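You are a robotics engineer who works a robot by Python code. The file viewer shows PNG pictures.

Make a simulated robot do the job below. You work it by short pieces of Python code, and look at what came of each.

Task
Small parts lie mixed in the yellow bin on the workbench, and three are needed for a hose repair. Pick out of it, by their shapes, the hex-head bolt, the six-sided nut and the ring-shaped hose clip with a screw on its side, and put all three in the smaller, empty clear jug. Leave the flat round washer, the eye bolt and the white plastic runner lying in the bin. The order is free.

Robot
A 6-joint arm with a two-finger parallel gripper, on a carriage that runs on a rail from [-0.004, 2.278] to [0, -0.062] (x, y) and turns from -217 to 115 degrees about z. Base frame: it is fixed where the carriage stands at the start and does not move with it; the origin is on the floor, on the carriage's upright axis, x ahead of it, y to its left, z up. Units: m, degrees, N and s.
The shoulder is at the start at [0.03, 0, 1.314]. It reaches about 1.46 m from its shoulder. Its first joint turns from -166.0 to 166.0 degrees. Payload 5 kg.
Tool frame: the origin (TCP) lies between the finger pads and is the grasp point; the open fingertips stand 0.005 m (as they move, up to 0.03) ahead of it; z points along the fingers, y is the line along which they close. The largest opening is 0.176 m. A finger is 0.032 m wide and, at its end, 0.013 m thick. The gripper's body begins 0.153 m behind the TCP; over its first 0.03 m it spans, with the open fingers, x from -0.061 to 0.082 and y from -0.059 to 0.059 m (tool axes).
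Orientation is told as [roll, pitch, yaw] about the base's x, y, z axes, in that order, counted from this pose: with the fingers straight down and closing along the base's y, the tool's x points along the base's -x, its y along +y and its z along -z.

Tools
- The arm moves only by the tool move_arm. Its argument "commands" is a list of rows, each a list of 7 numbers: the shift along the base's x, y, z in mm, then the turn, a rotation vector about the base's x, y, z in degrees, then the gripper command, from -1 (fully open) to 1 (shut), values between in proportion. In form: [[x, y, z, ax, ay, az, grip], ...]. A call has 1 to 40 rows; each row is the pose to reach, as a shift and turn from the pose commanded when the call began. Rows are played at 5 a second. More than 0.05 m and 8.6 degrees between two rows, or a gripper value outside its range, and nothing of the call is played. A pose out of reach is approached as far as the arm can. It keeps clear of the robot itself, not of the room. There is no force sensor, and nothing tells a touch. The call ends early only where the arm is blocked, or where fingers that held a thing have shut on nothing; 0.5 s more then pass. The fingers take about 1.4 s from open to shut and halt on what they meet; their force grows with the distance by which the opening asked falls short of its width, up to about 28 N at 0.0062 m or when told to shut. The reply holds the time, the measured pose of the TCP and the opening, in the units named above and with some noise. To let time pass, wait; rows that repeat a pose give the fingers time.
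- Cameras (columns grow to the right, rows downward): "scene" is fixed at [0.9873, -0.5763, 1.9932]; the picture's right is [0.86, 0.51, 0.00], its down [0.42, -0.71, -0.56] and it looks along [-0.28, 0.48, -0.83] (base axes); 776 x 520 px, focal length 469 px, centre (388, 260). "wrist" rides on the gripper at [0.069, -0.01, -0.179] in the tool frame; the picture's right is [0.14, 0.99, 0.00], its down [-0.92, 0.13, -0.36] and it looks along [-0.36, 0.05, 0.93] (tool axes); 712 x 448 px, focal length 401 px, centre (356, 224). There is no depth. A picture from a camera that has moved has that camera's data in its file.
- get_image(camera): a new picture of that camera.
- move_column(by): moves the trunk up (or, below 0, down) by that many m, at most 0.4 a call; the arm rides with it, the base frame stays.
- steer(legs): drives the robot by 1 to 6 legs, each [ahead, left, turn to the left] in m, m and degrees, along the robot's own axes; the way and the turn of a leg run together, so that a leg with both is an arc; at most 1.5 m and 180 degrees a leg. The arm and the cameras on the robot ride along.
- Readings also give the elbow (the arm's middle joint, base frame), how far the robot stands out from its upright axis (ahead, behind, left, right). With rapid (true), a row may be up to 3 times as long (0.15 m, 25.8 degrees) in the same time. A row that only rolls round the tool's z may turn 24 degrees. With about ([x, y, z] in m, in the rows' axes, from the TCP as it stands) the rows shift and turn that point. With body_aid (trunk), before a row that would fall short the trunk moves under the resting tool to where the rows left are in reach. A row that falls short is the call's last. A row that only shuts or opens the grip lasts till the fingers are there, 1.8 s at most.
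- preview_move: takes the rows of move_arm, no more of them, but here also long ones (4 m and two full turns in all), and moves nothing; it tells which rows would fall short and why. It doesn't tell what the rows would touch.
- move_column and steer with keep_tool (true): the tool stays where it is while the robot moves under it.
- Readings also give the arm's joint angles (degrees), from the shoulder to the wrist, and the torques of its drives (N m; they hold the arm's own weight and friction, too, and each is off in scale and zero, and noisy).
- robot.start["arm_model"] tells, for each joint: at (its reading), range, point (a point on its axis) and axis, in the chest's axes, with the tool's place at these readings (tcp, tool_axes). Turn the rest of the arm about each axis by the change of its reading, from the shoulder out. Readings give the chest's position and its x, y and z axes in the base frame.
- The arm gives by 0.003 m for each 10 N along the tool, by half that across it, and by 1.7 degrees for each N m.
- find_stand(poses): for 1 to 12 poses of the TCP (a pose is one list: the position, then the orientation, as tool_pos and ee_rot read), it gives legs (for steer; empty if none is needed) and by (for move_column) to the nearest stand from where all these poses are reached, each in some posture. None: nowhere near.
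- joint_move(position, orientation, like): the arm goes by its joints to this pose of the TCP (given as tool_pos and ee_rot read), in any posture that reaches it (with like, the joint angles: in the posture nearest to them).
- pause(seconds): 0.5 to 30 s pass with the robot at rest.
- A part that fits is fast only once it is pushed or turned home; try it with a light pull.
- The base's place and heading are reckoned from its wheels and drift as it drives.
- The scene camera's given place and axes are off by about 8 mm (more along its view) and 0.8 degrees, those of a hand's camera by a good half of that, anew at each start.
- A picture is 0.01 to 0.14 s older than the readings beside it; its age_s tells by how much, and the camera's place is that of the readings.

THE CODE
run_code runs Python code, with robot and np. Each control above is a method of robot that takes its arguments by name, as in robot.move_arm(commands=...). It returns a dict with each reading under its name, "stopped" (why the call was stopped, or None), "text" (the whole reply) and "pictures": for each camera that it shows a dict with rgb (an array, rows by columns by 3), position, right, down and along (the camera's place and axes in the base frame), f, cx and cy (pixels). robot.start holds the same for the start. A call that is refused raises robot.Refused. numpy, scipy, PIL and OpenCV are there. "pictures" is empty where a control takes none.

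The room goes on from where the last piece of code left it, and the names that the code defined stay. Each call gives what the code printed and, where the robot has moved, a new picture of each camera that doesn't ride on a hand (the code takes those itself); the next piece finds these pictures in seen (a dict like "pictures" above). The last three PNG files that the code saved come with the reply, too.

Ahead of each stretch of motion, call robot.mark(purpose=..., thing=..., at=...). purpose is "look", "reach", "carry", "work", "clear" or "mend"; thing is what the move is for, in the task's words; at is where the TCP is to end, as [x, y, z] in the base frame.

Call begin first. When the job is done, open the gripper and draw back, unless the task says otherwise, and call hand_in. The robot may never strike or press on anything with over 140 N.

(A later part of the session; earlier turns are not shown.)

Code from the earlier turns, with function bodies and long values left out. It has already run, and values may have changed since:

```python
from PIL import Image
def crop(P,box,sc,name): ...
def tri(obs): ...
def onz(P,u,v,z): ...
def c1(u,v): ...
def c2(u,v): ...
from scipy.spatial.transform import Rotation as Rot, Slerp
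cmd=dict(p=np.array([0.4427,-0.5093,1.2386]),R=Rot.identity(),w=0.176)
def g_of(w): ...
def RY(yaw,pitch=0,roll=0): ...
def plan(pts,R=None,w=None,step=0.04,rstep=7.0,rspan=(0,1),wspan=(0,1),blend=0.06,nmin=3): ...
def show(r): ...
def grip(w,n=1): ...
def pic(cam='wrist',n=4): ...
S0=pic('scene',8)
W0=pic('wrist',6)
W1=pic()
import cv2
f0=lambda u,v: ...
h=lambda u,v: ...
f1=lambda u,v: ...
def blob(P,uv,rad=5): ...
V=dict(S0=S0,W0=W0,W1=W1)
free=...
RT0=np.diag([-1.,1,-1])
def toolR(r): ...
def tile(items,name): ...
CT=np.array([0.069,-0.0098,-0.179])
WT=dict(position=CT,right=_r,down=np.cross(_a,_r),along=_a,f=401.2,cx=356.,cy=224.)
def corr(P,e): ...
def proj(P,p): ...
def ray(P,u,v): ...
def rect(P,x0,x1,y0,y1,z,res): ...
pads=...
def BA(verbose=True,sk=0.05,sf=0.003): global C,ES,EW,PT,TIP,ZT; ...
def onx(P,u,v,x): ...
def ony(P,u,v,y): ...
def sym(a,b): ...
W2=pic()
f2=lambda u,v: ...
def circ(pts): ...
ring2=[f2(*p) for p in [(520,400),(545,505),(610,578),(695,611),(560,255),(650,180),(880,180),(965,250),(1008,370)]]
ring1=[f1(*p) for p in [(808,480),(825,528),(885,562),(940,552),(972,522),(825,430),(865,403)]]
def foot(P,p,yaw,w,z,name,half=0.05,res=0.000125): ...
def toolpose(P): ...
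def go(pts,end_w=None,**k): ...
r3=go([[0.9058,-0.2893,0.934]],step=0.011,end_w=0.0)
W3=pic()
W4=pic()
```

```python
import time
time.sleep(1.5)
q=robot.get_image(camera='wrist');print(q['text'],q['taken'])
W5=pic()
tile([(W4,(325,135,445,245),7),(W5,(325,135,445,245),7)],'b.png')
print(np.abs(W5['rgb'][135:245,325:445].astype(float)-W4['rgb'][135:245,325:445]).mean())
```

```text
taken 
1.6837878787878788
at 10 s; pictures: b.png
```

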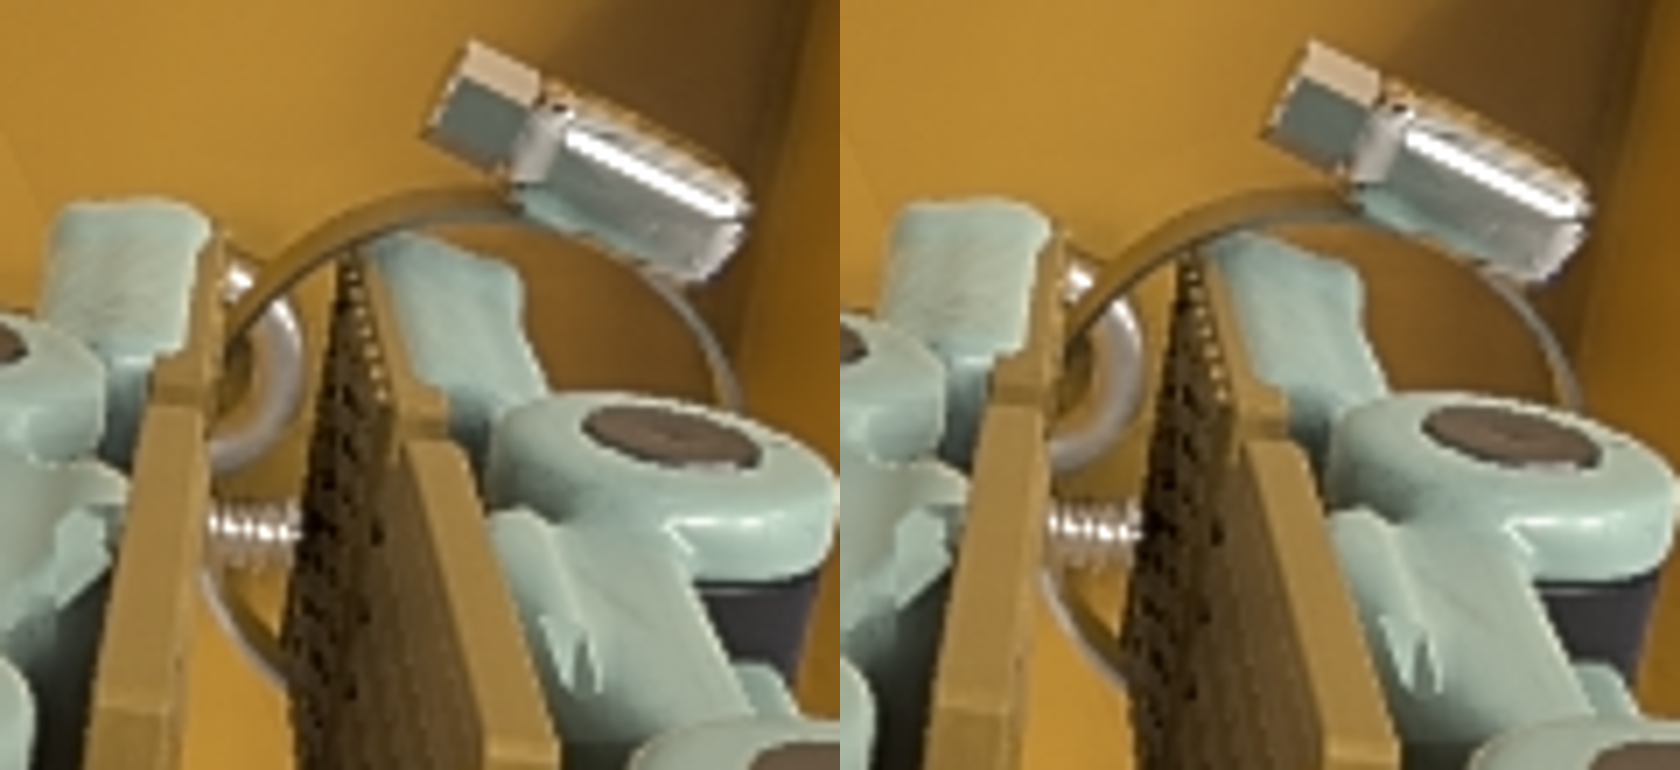

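```python
robot.mark(purpose='carry',thing='hose clip',at=[1.011,0.487,1.005])
r6=go([[0.73,-0.03,1.25],[0.73,0.33,1.32],[0.87,0.46,1.30]],step=0.042,blend=0.16)
W6=pic();S6=pic('scene');print(toolpose(W6))
crop(W6,(0,0,712,448),2,'a.png')
```

```text
{'stopped': None, 'clock': 15.4, 'tool_pos': [0.8693, 0.4598, 1.3001], 'ee_rot': [0.0, 0.1, 0.1], 'grip_width': 0.0088, 'joint angles': [-28.7, 45.6, 0.0, 62.5, 0.1, 72.0, 28.5], 'joint torques': [2.31, -71.8, -0.56, -24.38, 0.09, 0.34, -0.04]}
(array([0.868 , 0.4585, 1.2993]), array([-0.0767,  0.234 ,  0.1917]))
at 15 s; pictures: scene, a.png
```

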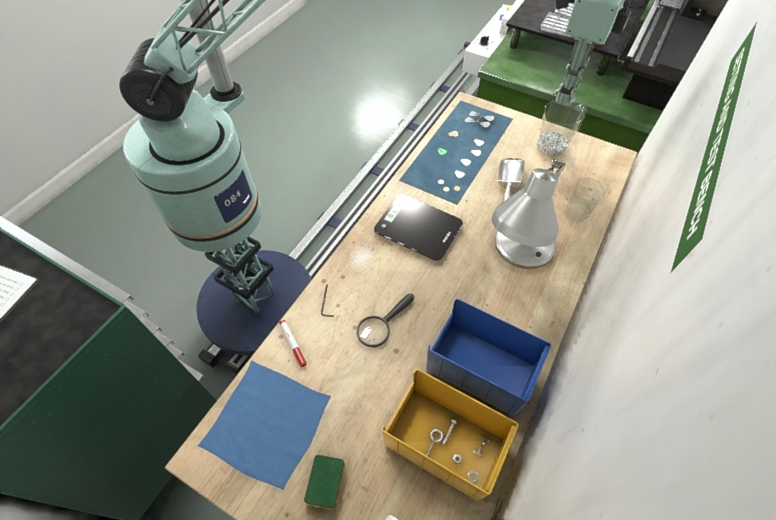

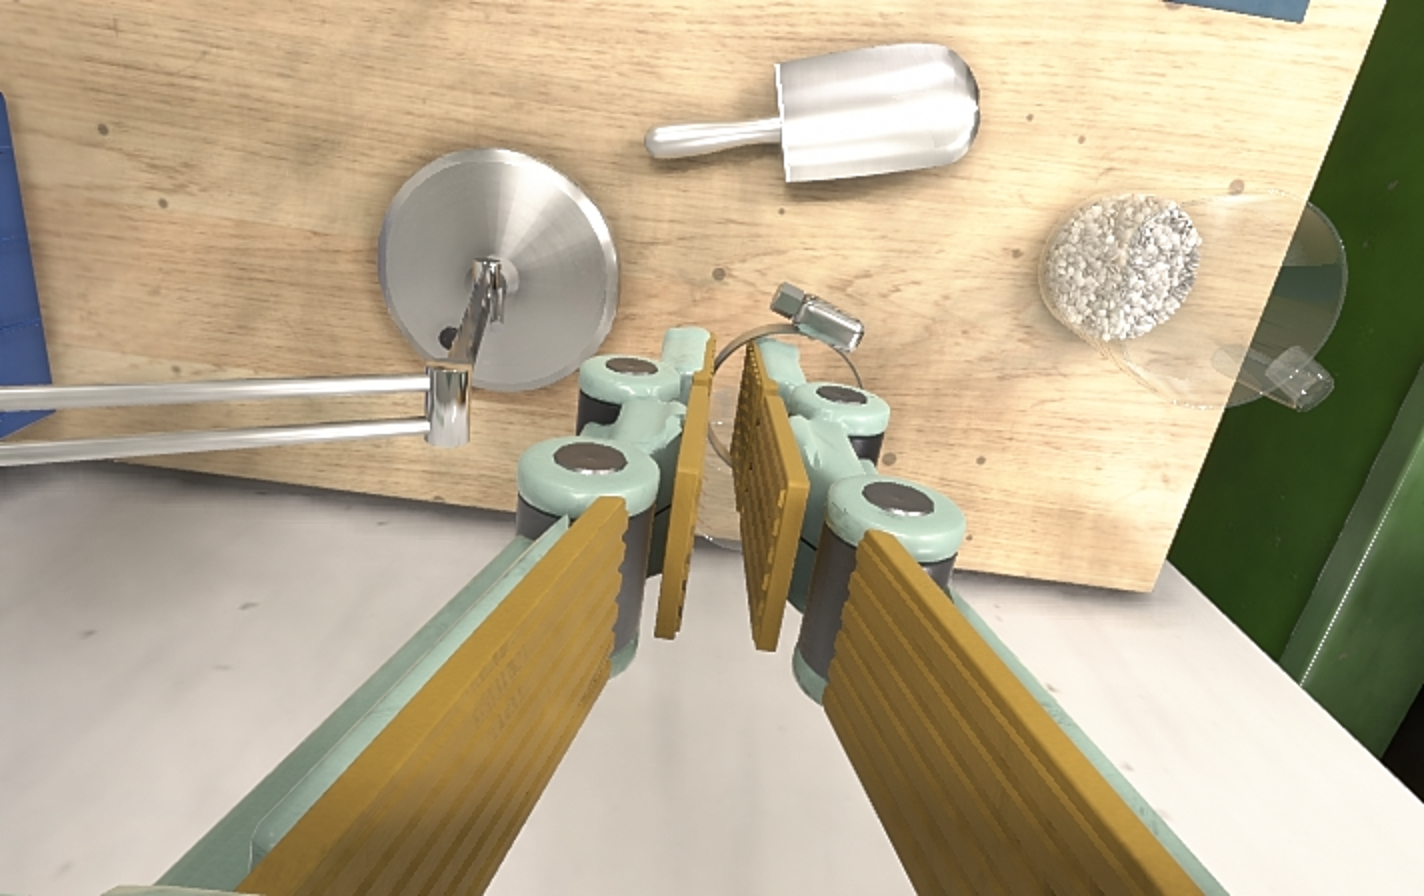

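```python
c3=lambda u,v:(545+u/12,155+v/12)
Wc=corr(W6,EW);Sc=C['S0']
print('elbow',tri([(Sc,*c2(395,425)),(Wc,*h(448,405))]))
print('switch',tri([(Sc,*c2(308,830)),(Wc,*h(449,337))]))
for uv in [(103,130),(163,204),(719,274),(889,458),(980,461),(1236,187),(1302,23),(1152,593),(781,211),(1016,254)]:
    p=onz(Wc,*h(*uv),ZT);print(uv,p,proj(Sc,p))
print(c3(541,412),c3(585,230),c3(578,533),h(1026,237),c2(752,370))
for z in (1.15,1.2,1.25,1.3,1.35): print(z,onz(Wc,*h(0,428),z),onz(Sc,*c2(340,470),z),onz(Sc,*c2(250,700),z))
crop(S0,(470,150,640,320),6,'a.png')
```

```text
elbow (array([0.9185, 0.3568, 1.1748]), [0.0002, 0.0002])
switch (array([0.9654, 0.2805, 0.9208]), [0.0007, 0.0007])
(103, 130) [0.8623 0.04   0.8981] [466.3192 308.3194]
(163, 204) [0.9053 0.0749 0.8981] [486.8408 305.4318]
(719, 274) [0.8972 0.4631 0.8981] [535.8085 206.7769]
(889, 458) [1.0181 0.6146 0.8981] [589.8959 189.4716]
(980, 461) [1.0103 0.6852 0.8981] [594.0281 174.3642]
(1236, 187) [0.7878 0.8044 0.8981] [540.4115 129.3425]
(1302, 23) [0.6865 0.8081 0.8981] [513.2424 119.1046]
(1152, 593) [1.1049 0.8579 0.8981] [637.478  151.9907]
(781, 211) [0.8482 0.4993 0.8981] [524.8708 193.0493]
(1016, 254) [0.8531 0.6684 0.8981] [545.0469 160.1885]
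(590.0833333333334, 189.33333333333334) (593.75, 174.16666666666666) (593.1666666666666, 199.41666666666666) (513.0, 118.5) (637.1111111111111, 152.22222222222223)
1.15 [0.967  0.1571 1.15  ] [0.9017 0.3365 1.15  ] [0.9171 0.1606 1.15  ]
1.2 [0.942  0.2016 1.2   ] [0.9067 0.2827 1.2   ] [0.9211 0.1173 1.2   ]
1.25 [0.9169 0.2461 1.25  ] [0.9116 0.2289 1.25  ] [0.9252 0.074  1.25  ]
1.3 [0.8919 0.2905 1.3   ] [0.9166 0.1751 1.3   ] [0.9293 0.0306 1.3   ]
1.35 [0.8669 0.335  1.35  ] [0.9216 0.1213 1.35  ] [ 0.9334 -0.0127  1.35  ]
at 15 s; pictures: a.png
```

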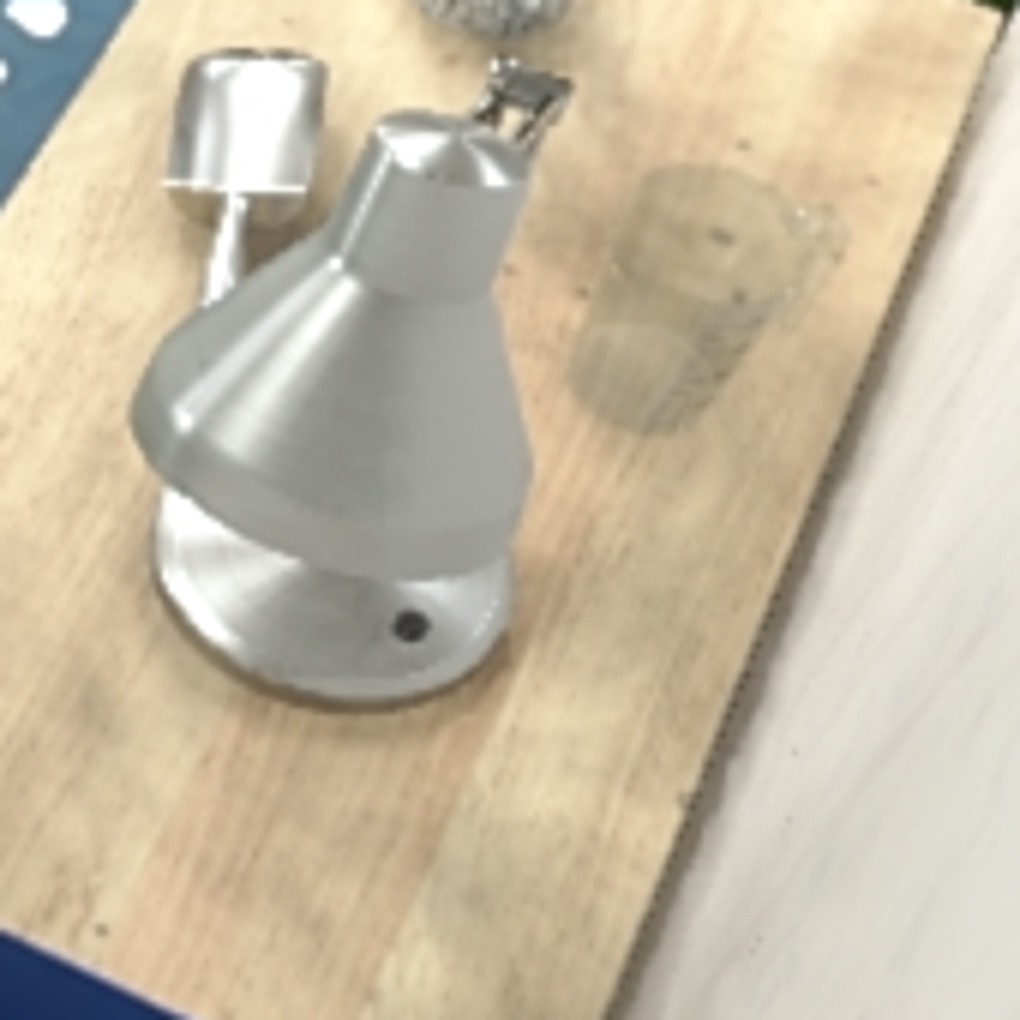

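```python
r7=go([[1.010,0.493,1.19],[1.010,0.493,1.085]],step=0.04,blend=0.09)
W7=pic(n=6);S7=pic('scene');print(toolpose(W7))
crop(W7,(0,0,712,448),2,'a.png');crop(W7,(250,70,490,310),5,'b.png')
```

```text
{'stopped': None, 'clock': 17.9, 'tool_pos': [1.0098, 0.4945, 1.0829], 'ee_rot': [0.0, 0.1, 0.1], 'grip_width': 0.0088, 'joint angles': [-26.7, 71.3, 0.0, 31.9, 0.1, 76.9, 26.6], 'joint torques': [2.97, -86.97, -0.21, -23.86, 0.06, 0.0, 0.0]}
(array([1.01  , 0.4932, 1.0838]), array([-0.0546,  0.1848,  0.1389]))
at 18 s; pictures: scene, a.png, b.png
```

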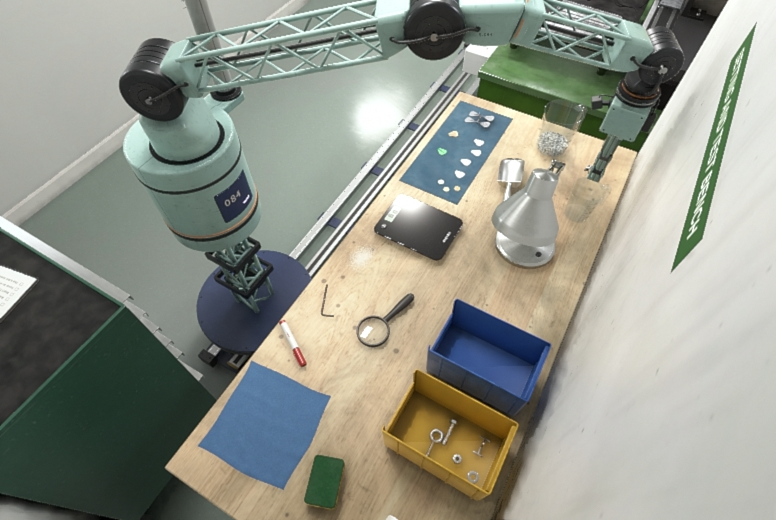

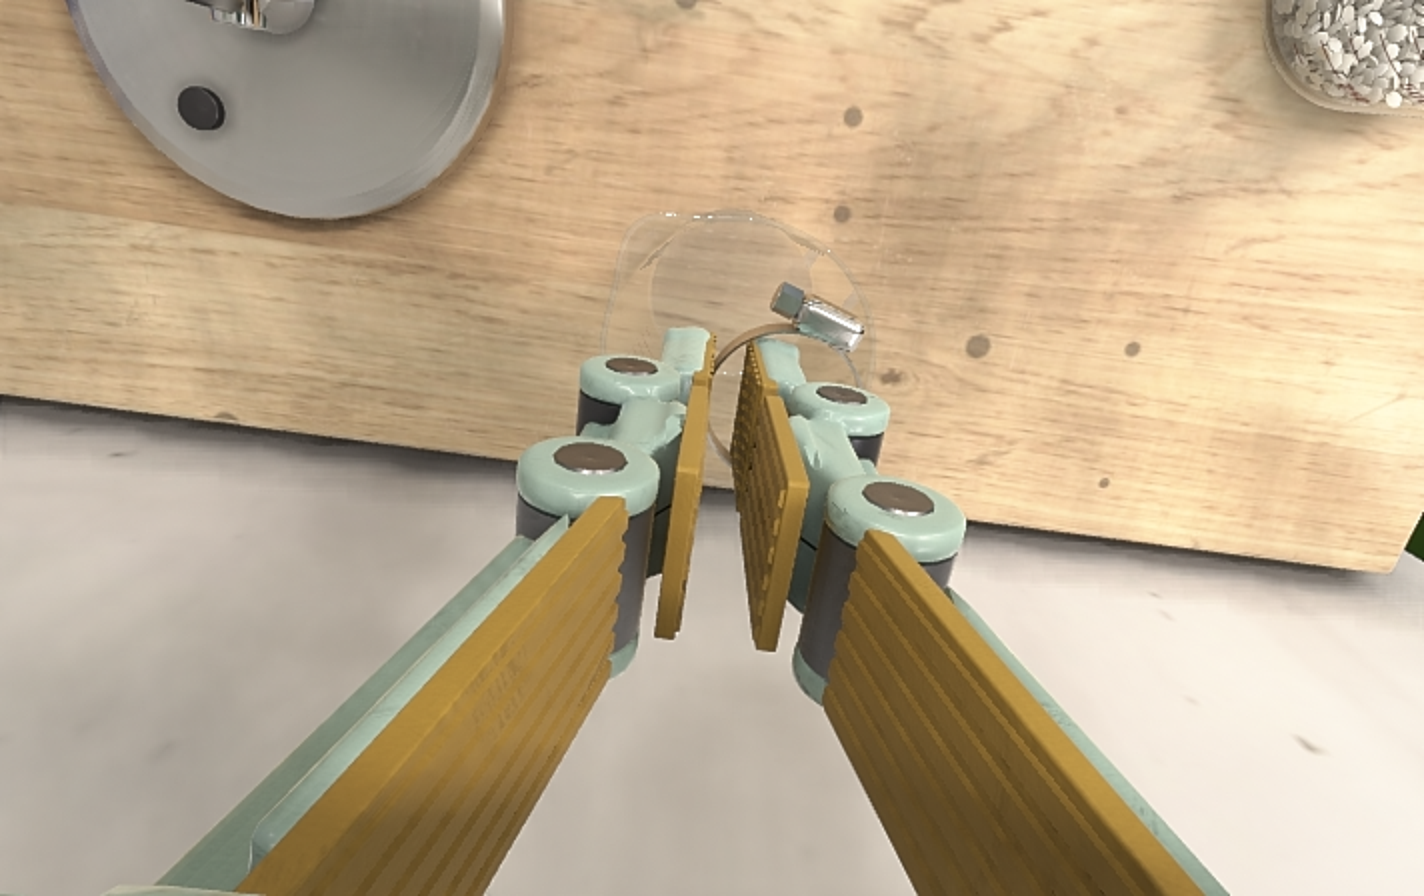

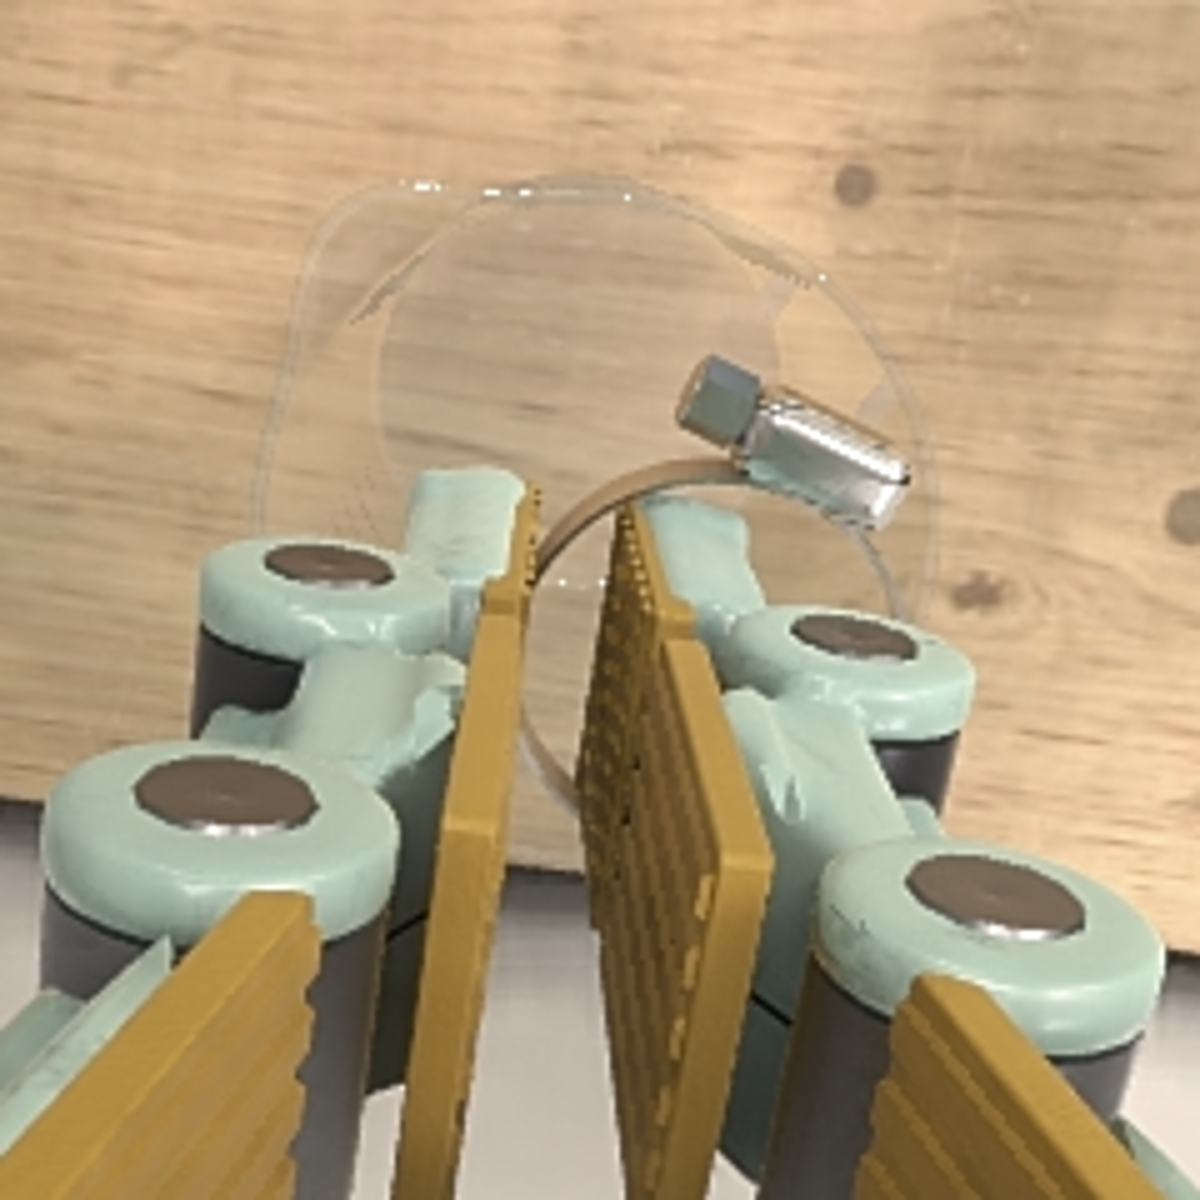

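```python
f7=lambda u,v:(250+u/5,70+v/5)
Wc=corr(W7,EW)
base=[f7(*p) for p in [(378,380),(392,460),(420,255),(480,200),(700,215),(765,300),(780,370),(575,584)]]
rim=[f7(*p) for p in [(258,525),(268,440),(628,197),(740,230),(822,277),(890,365),(925,460),(932,580)]]
print('base',circ([onz(Wc,*p,.901) for p in base]))
rimS=[c3(*p) for p in [(500,268),(600,292),(670,345),(700,430),(660,520),(560,545),(450,520)]]
for z in (.99,1.0,1.01,1.02): print(z,circ([onz(Wc,*p,z) for p in rim]),circ([onz(Sc,*p,z) for p in rimS]),onz(corr(W6,EW),*h(722,548),z),'spout',onz(Wc,*f7(345,205),z))
T=corr(WT,EW)
for n,uv in [('screw head',(712,355)),('housing end',(910,470)),('ring+y',(905,620)),('ring-y',(525,680))]: print(n,onz(T,*f7(*uv),0.024))
```

```text
base (array([1.0124, 0.4985]), np.float64(0.03626556944642912))
0.99 (array([1.0176, 0.4999]), np.float64(0.046913274141022636)) (array([1.009 , 0.5161]), np.float64(0.04482808656588903)) [1.0658 0.4899 0.99  ] spout [0.9768 0.4606 0.99  ]
1.0 (array([1.0149, 0.4992]), np.float64(0.04517633040526588)) (array([1.0088, 0.5053]), np.float64(0.04437982362531768)) [1.0604 0.489  1.    ] spout [0.9757 0.4614 1.    ]
1.01 (array([1.0123, 0.4985]), np.float64(0.04343938666948168)) (array([1.0086, 0.4944]), np.float64(0.04393156068476695)) [1.055  0.4881 1.01  ] spout [0.9745 0.4621 1.01  ]
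1.02 (array([1.0096, 0.4979]), np.float64(0.04170244293372254)) (array([1.0083, 0.4836]), np.float64(0.04348329774421963)) [1.0496 0.4872 1.02  ] spout [0.9734 0.4629 1.02  ]
screw head [0.032  0.0105 0.024 ]
housing end [0.0234 0.0324 0.024 ]
ring+y [0.0078 0.0352 0.024 ]
ring-y [-0.0044 -0.0031  0.024 ]
at 18 s; pictures: none, as the robot has not moved
```

```python
JUG=np.array([1.0123,0.4985])
robot.mark(purpose='carry',thing='hose clip',at=[1.0143,0.492,1.016])
r8=go([[1.0143,0.492,1.0165]],step=0.018)
W8=pic(n=2)
robot.mark(purpose='clear',thing='hose clip',at=[1.0143,0.492,1.016])
grip(0.020)
W9=pic()
tile([(W8,(240,80,500,340),3.2),(W9,(240,80,500,340),3.2)],'b.png')
```

```text
{'stopped': None, 'clock': 19.7, 'tool_pos': [1.0148, 0.4928, 1.0151], 'ee_rot': [0.0, 0.1, 0.1], 'grip_width': 0.0088, 'joint angles': [-26.6, 74.7, 0.0, 32.3, 0.1, 73.1, 26.4], 'joint torques': [2.11, -88.54, -1.1, -23.85, 0.14, 0.32, 0.0]}
{'stopped': None, 'clock': 20.2, 'tool_pos': [1.0146, 0.4927, 1.0155], 'ee_rot': [0.0, 0.1, 0.1], 'grip_width': 0.0199, 'joint angles': [-26.6, 74.6, 0.0, 32.4, 0.1, 73.0, 26.4], 'joint torques': [2.03, -88.77, 0.17, -24.41, -0.03, 0.08, 0.0]}
at 20 s; pictures: scene, b.png
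```

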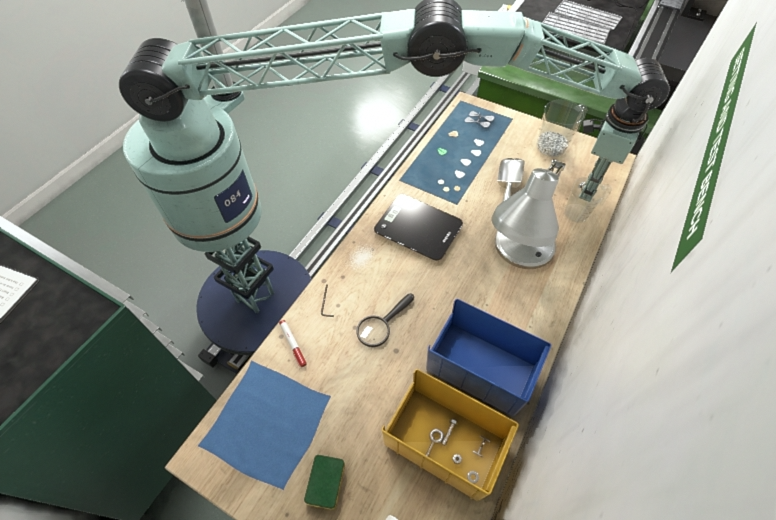

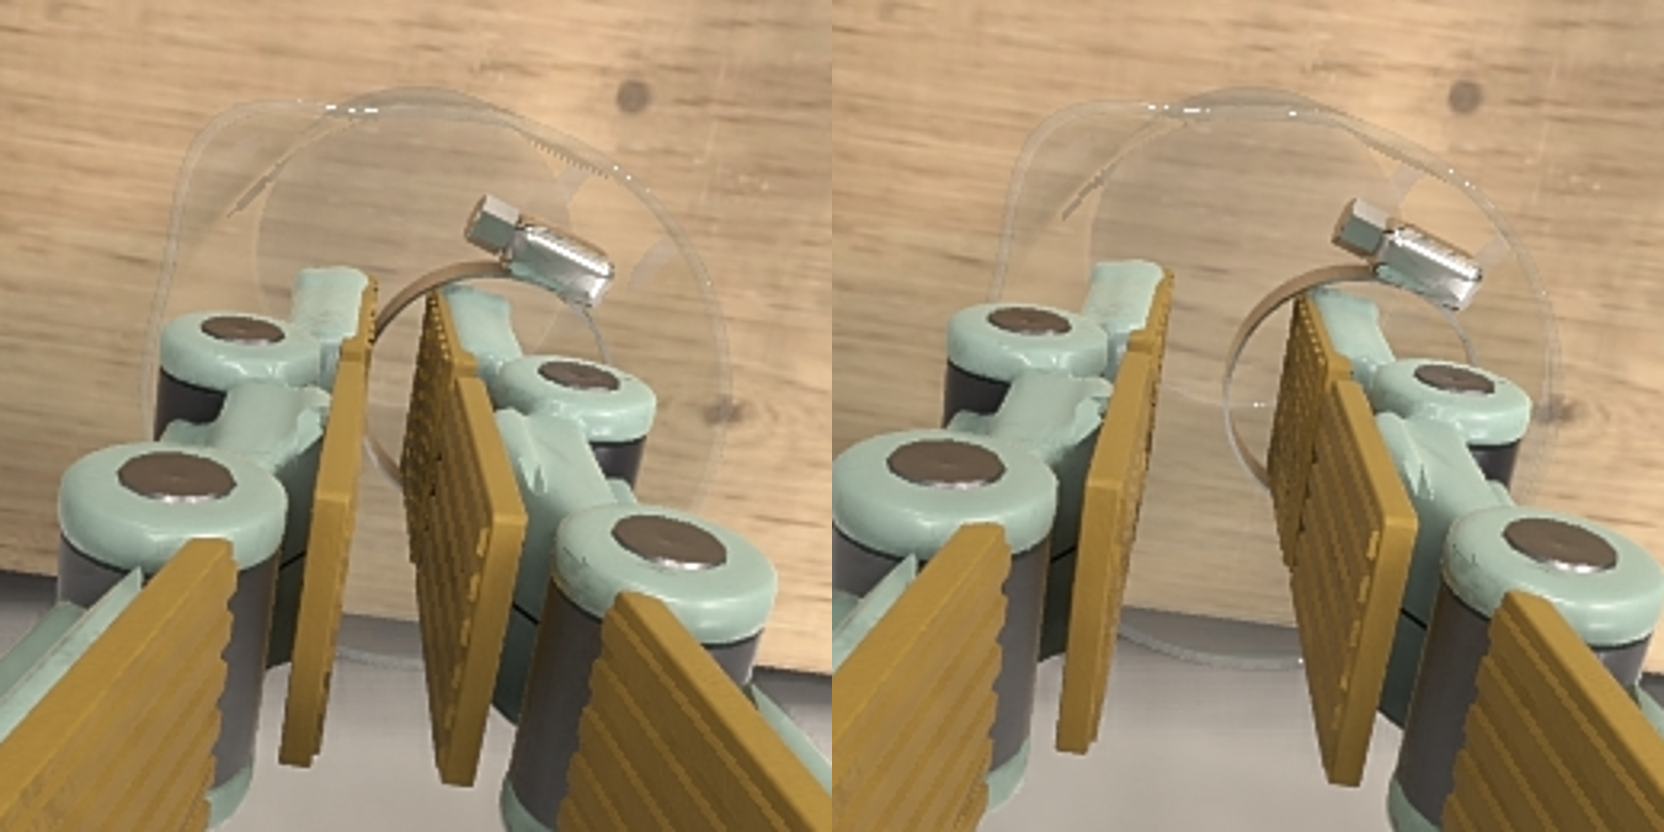

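```python
W10=pic(n=2)
robot.mark(purpose='clear',thing='hose clip',at=[1.0143,0.492,1.016])
r=robot.pause(seconds=1.5);show(r)
W11=pic()
tile([(P,(325,120,465,260),4) for P in (W9,W10,W11)],'b.png')
```

```text
{'stopped': None, 'clock': 21.7, 'tool_pos': [1.0146, 0.4927, 1.0154], 'ee_rot': [0.0, 0.1, 0.1], 'grip_width': 0.0199, 'joint angles': [-26.6, 74.6, 0.0, 32.4, 0.1, 73.1, 26.4], 'joint torques': [2.79, -89.0, 0.23, -24.24, 0.01, 0.05, 0.02]}
at 22 s; pictures: scene, b.png
```

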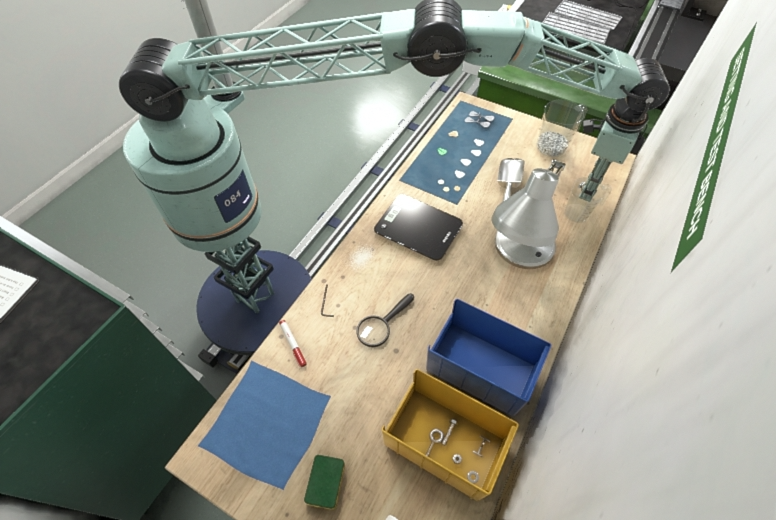

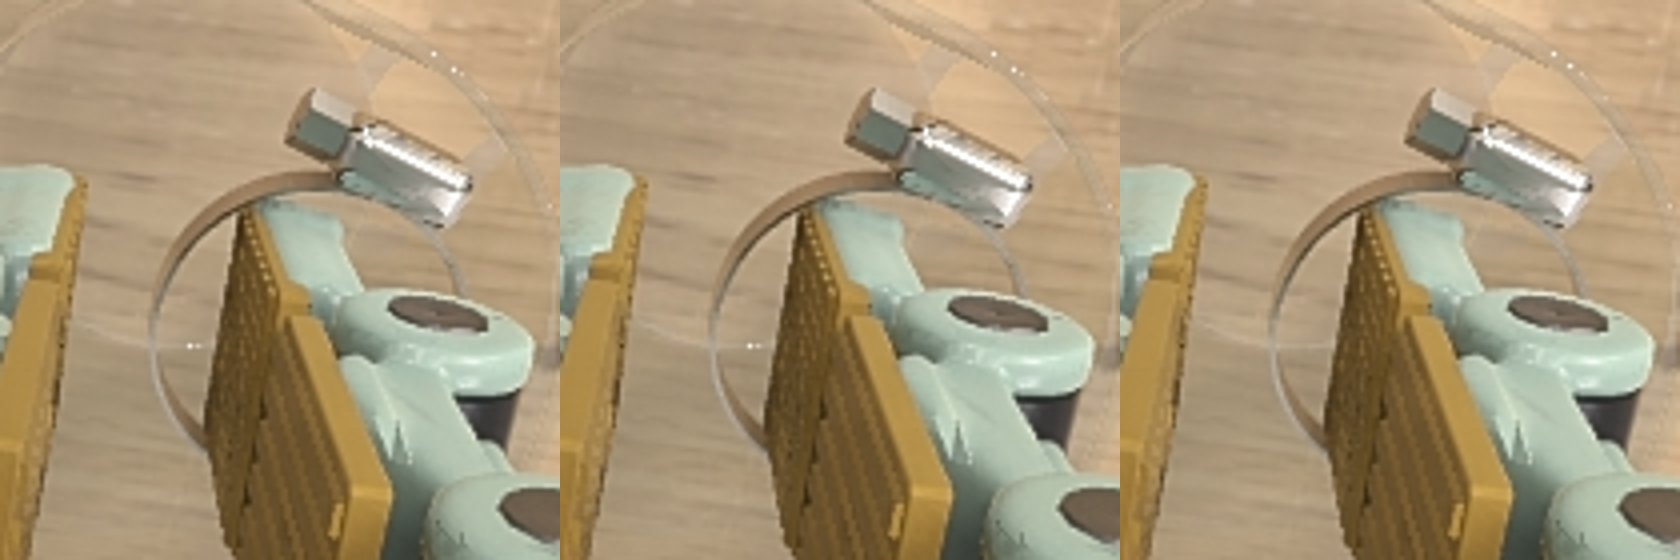

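```python
crop(W11,(330,130,450,250),9,'a.png')
crop(W11,(260,90,490,310),5,'b.png')
Wc=corr(W11,EW);print(toolpose(W11),cmd['p'])
im=rect(Wc,JUG[0]-.06,JUG[0]+.06,JUG[1]-.06,JUG[1]+.06,0.990,0.000125).copy()
cv2.circle(im,(480,480),int(0.0413/0.000125),(255,0,0),1);Image.fromarray(im).save('c.png')
```

```text
(array([1.015 , 0.4933, 1.0146]), array([0.006 , 0.1332, 0.1386])) [1.0143 0.492  1.0165]
at 22 s; pictures: a.png, b.png, c.png
```

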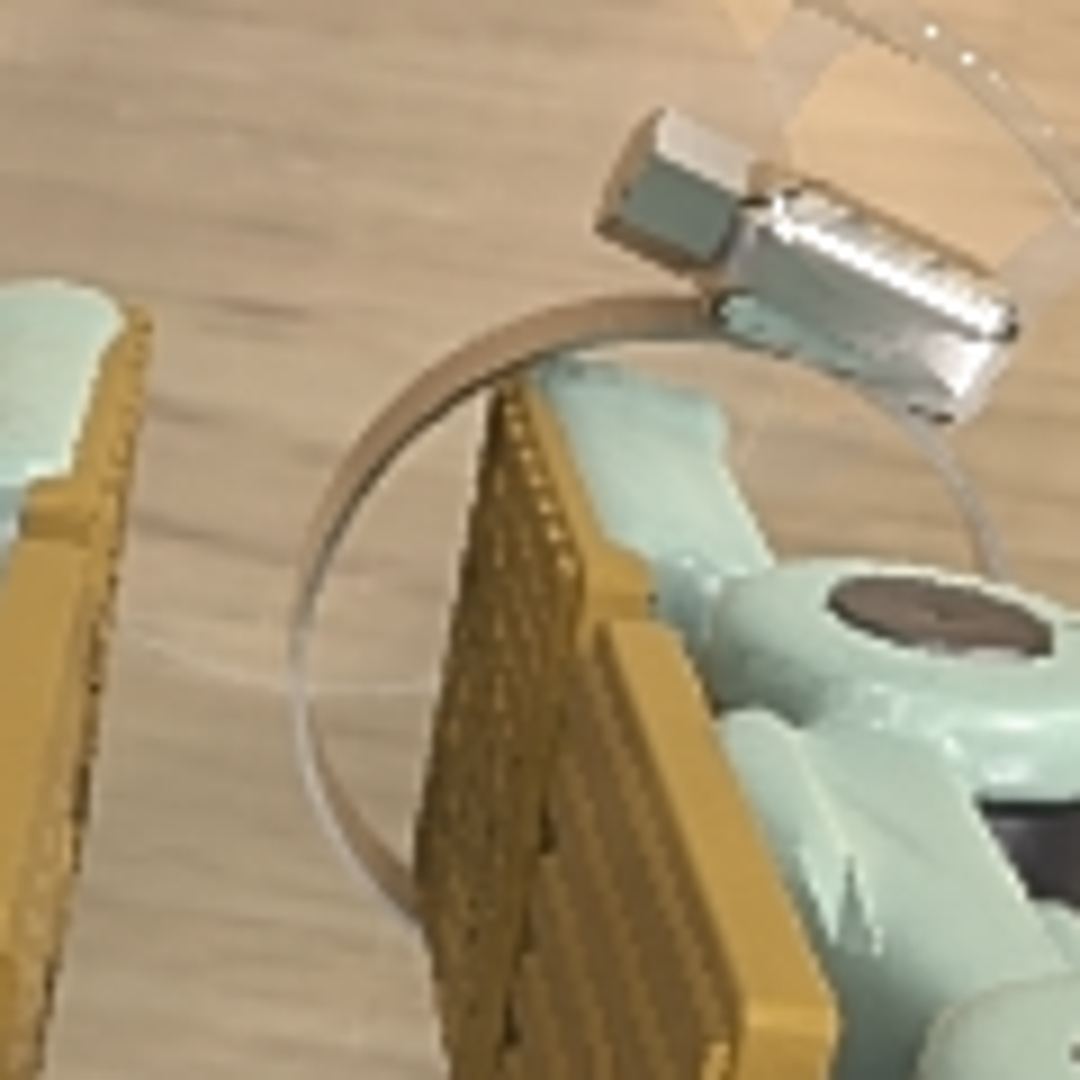

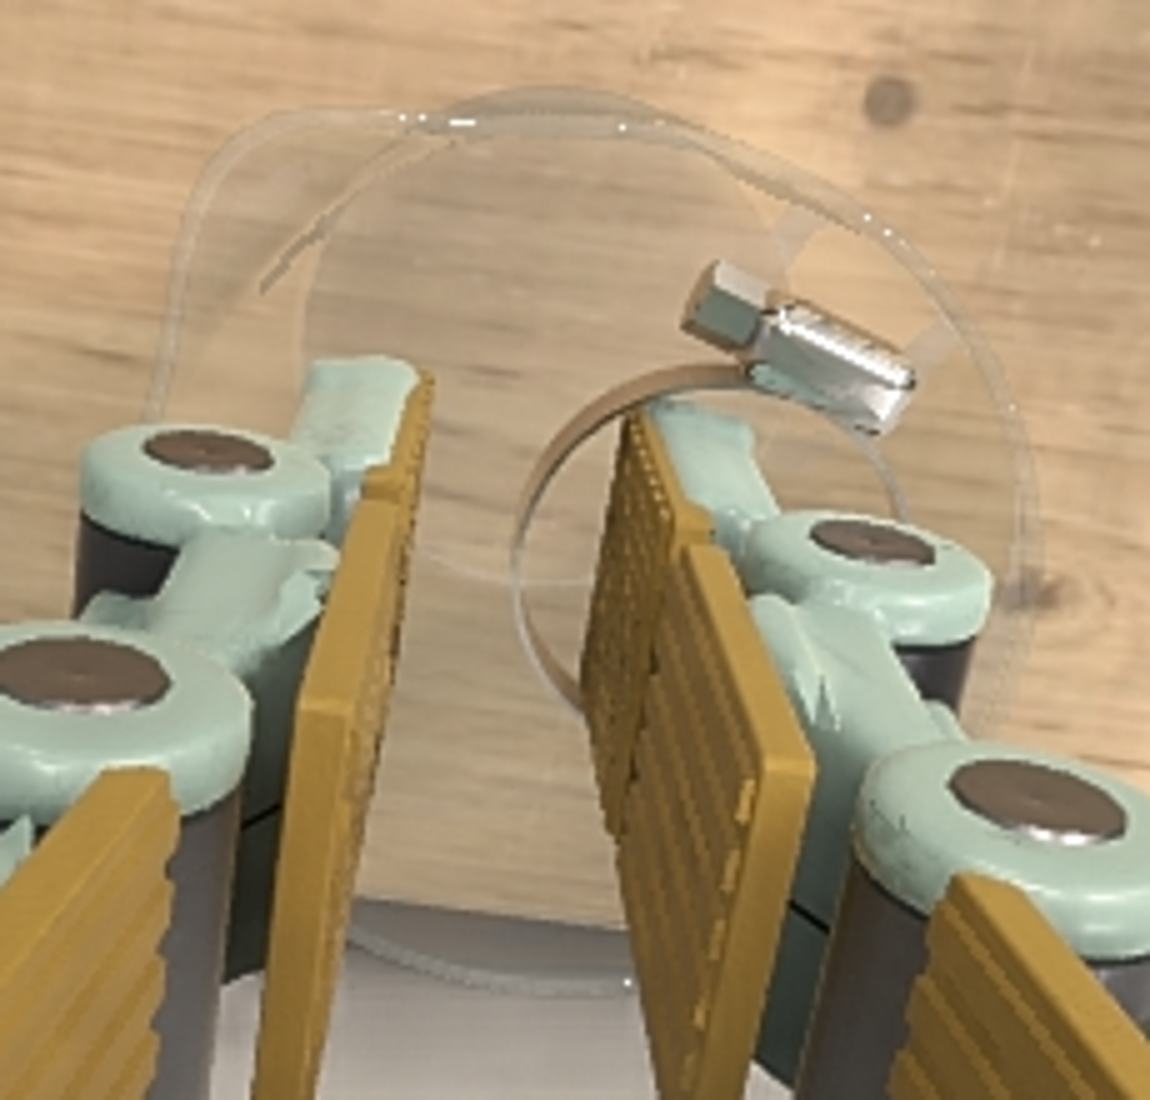

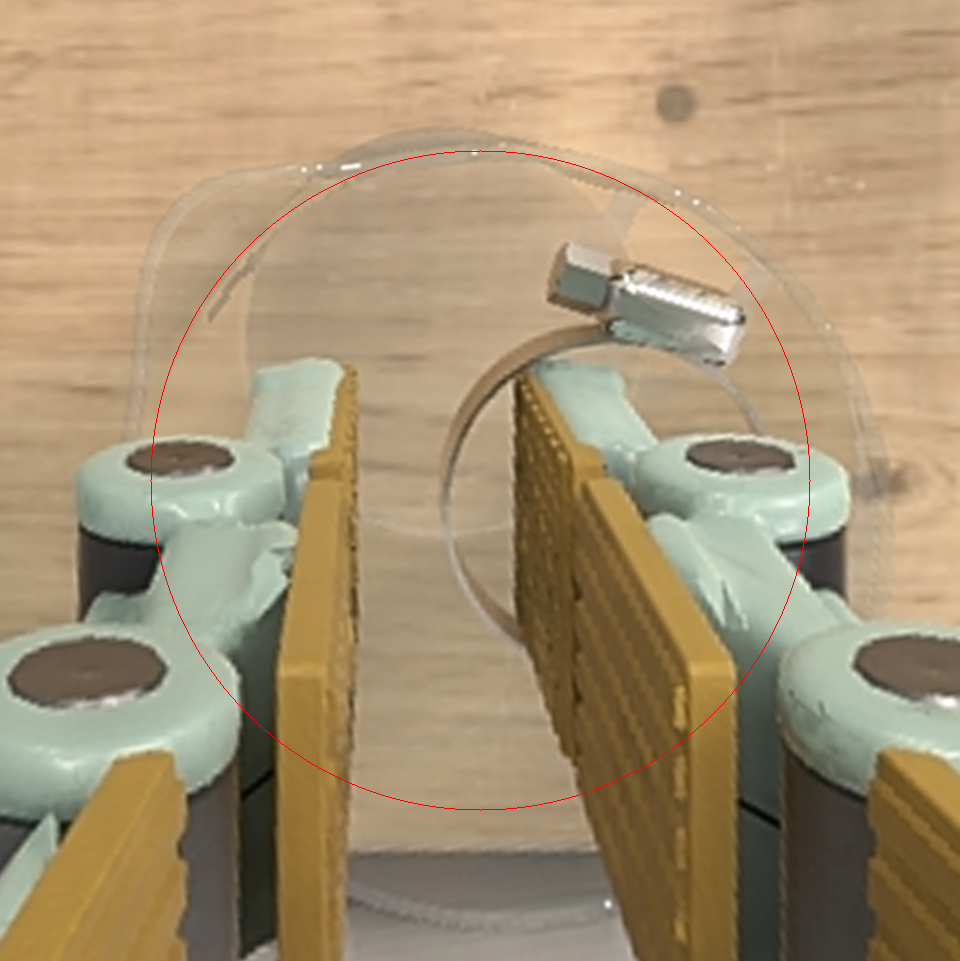

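```python
robot.mark(purpose='mend',thing='hose clip',at=[1.0143,0.4905,1.016])
rows=[[0,-1,0,0,0,0,g_of(0.025)],[0,-1.5,0,0,0,0,g_of(0.029)],[0,-1.5,0,0,0,0,g_of(0.0325)],[0,-1.5,0,0,0,0,g_of(0.036)]]
r=robot.move_arm(commands=rows);show(r);cmd['p']=cmd['p']+[0,-0.0015,0];cmd['w']=0.036
W12=pic()
tile([(W11,(240,80,500,340),3.2),(W12,(240,80,500,340),3.2)],'b.png')
```

```text
{'stopped': None, 'clock': 22.6, 'tool_pos': [1.0127, 0.4911, 1.0162], 'ee_rot': [0.0, 0.1, 0.1], 'grip_width': 0.0356, 'joint angles': [-26.6, 74.5, 0.0, 32.7, 0.0, 72.9, 26.4], 'joint torques': [1.93, -87.44, -1.03, -23.94, -0.02, 0.18, -0.01]}
at 23 s; pictures: scene, b.png
```

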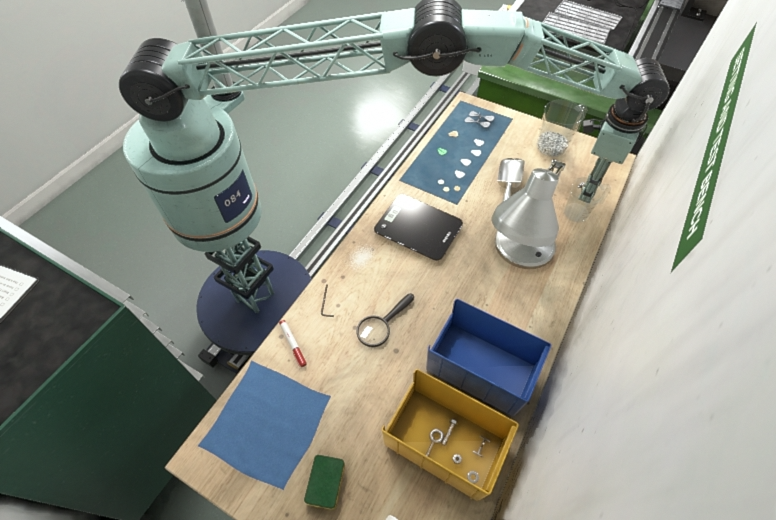

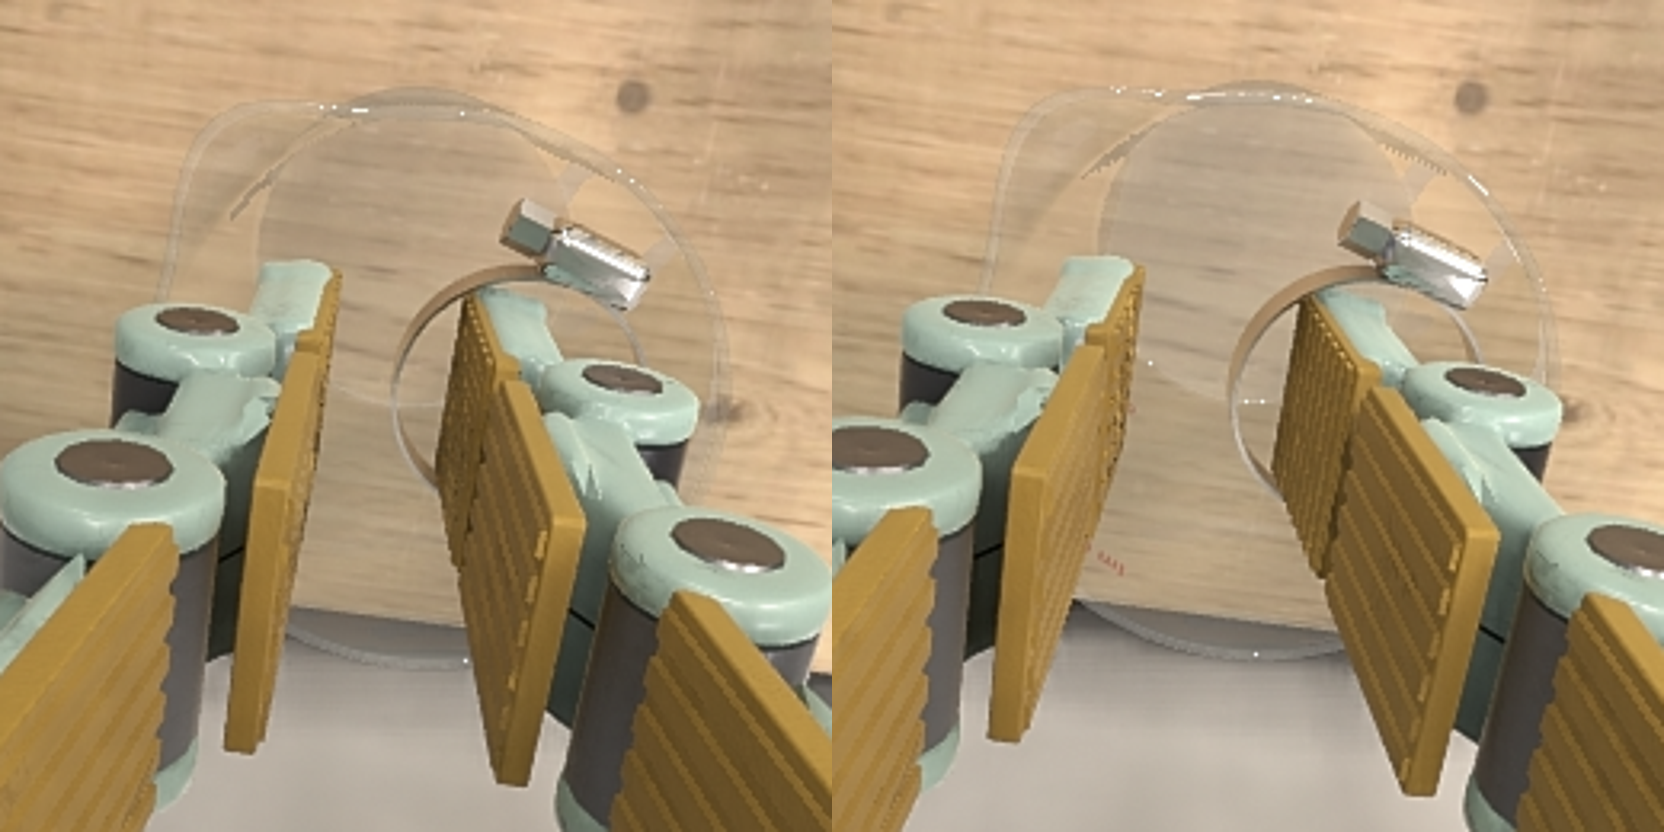

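```python
def rj(P,z=0.99,rad=0.0413):
    im=rect(corr(P,EW),JUG[0]-.06,JUG[0]+.06,JUG[1]-.06,JUG[1]+.06,z,0.00015).copy()
    cv2.circle(im,(400,400),int(rad/0.00015),(255,0,0),1);return im
Image.fromarray(np.hstack([rj(W11),rj(W12)])).save('a.png')
S12=pic('scene',8)
tile([(S0,(550,130,640,235),8),(S12,(550,130,640,235),8)],'b.png')
tile([(P,(335,125,465,255),6.5) for P in (W11,W12)],'c.png')
```

```text
at 23 s; pictures: a.png, b.png, c.png
```

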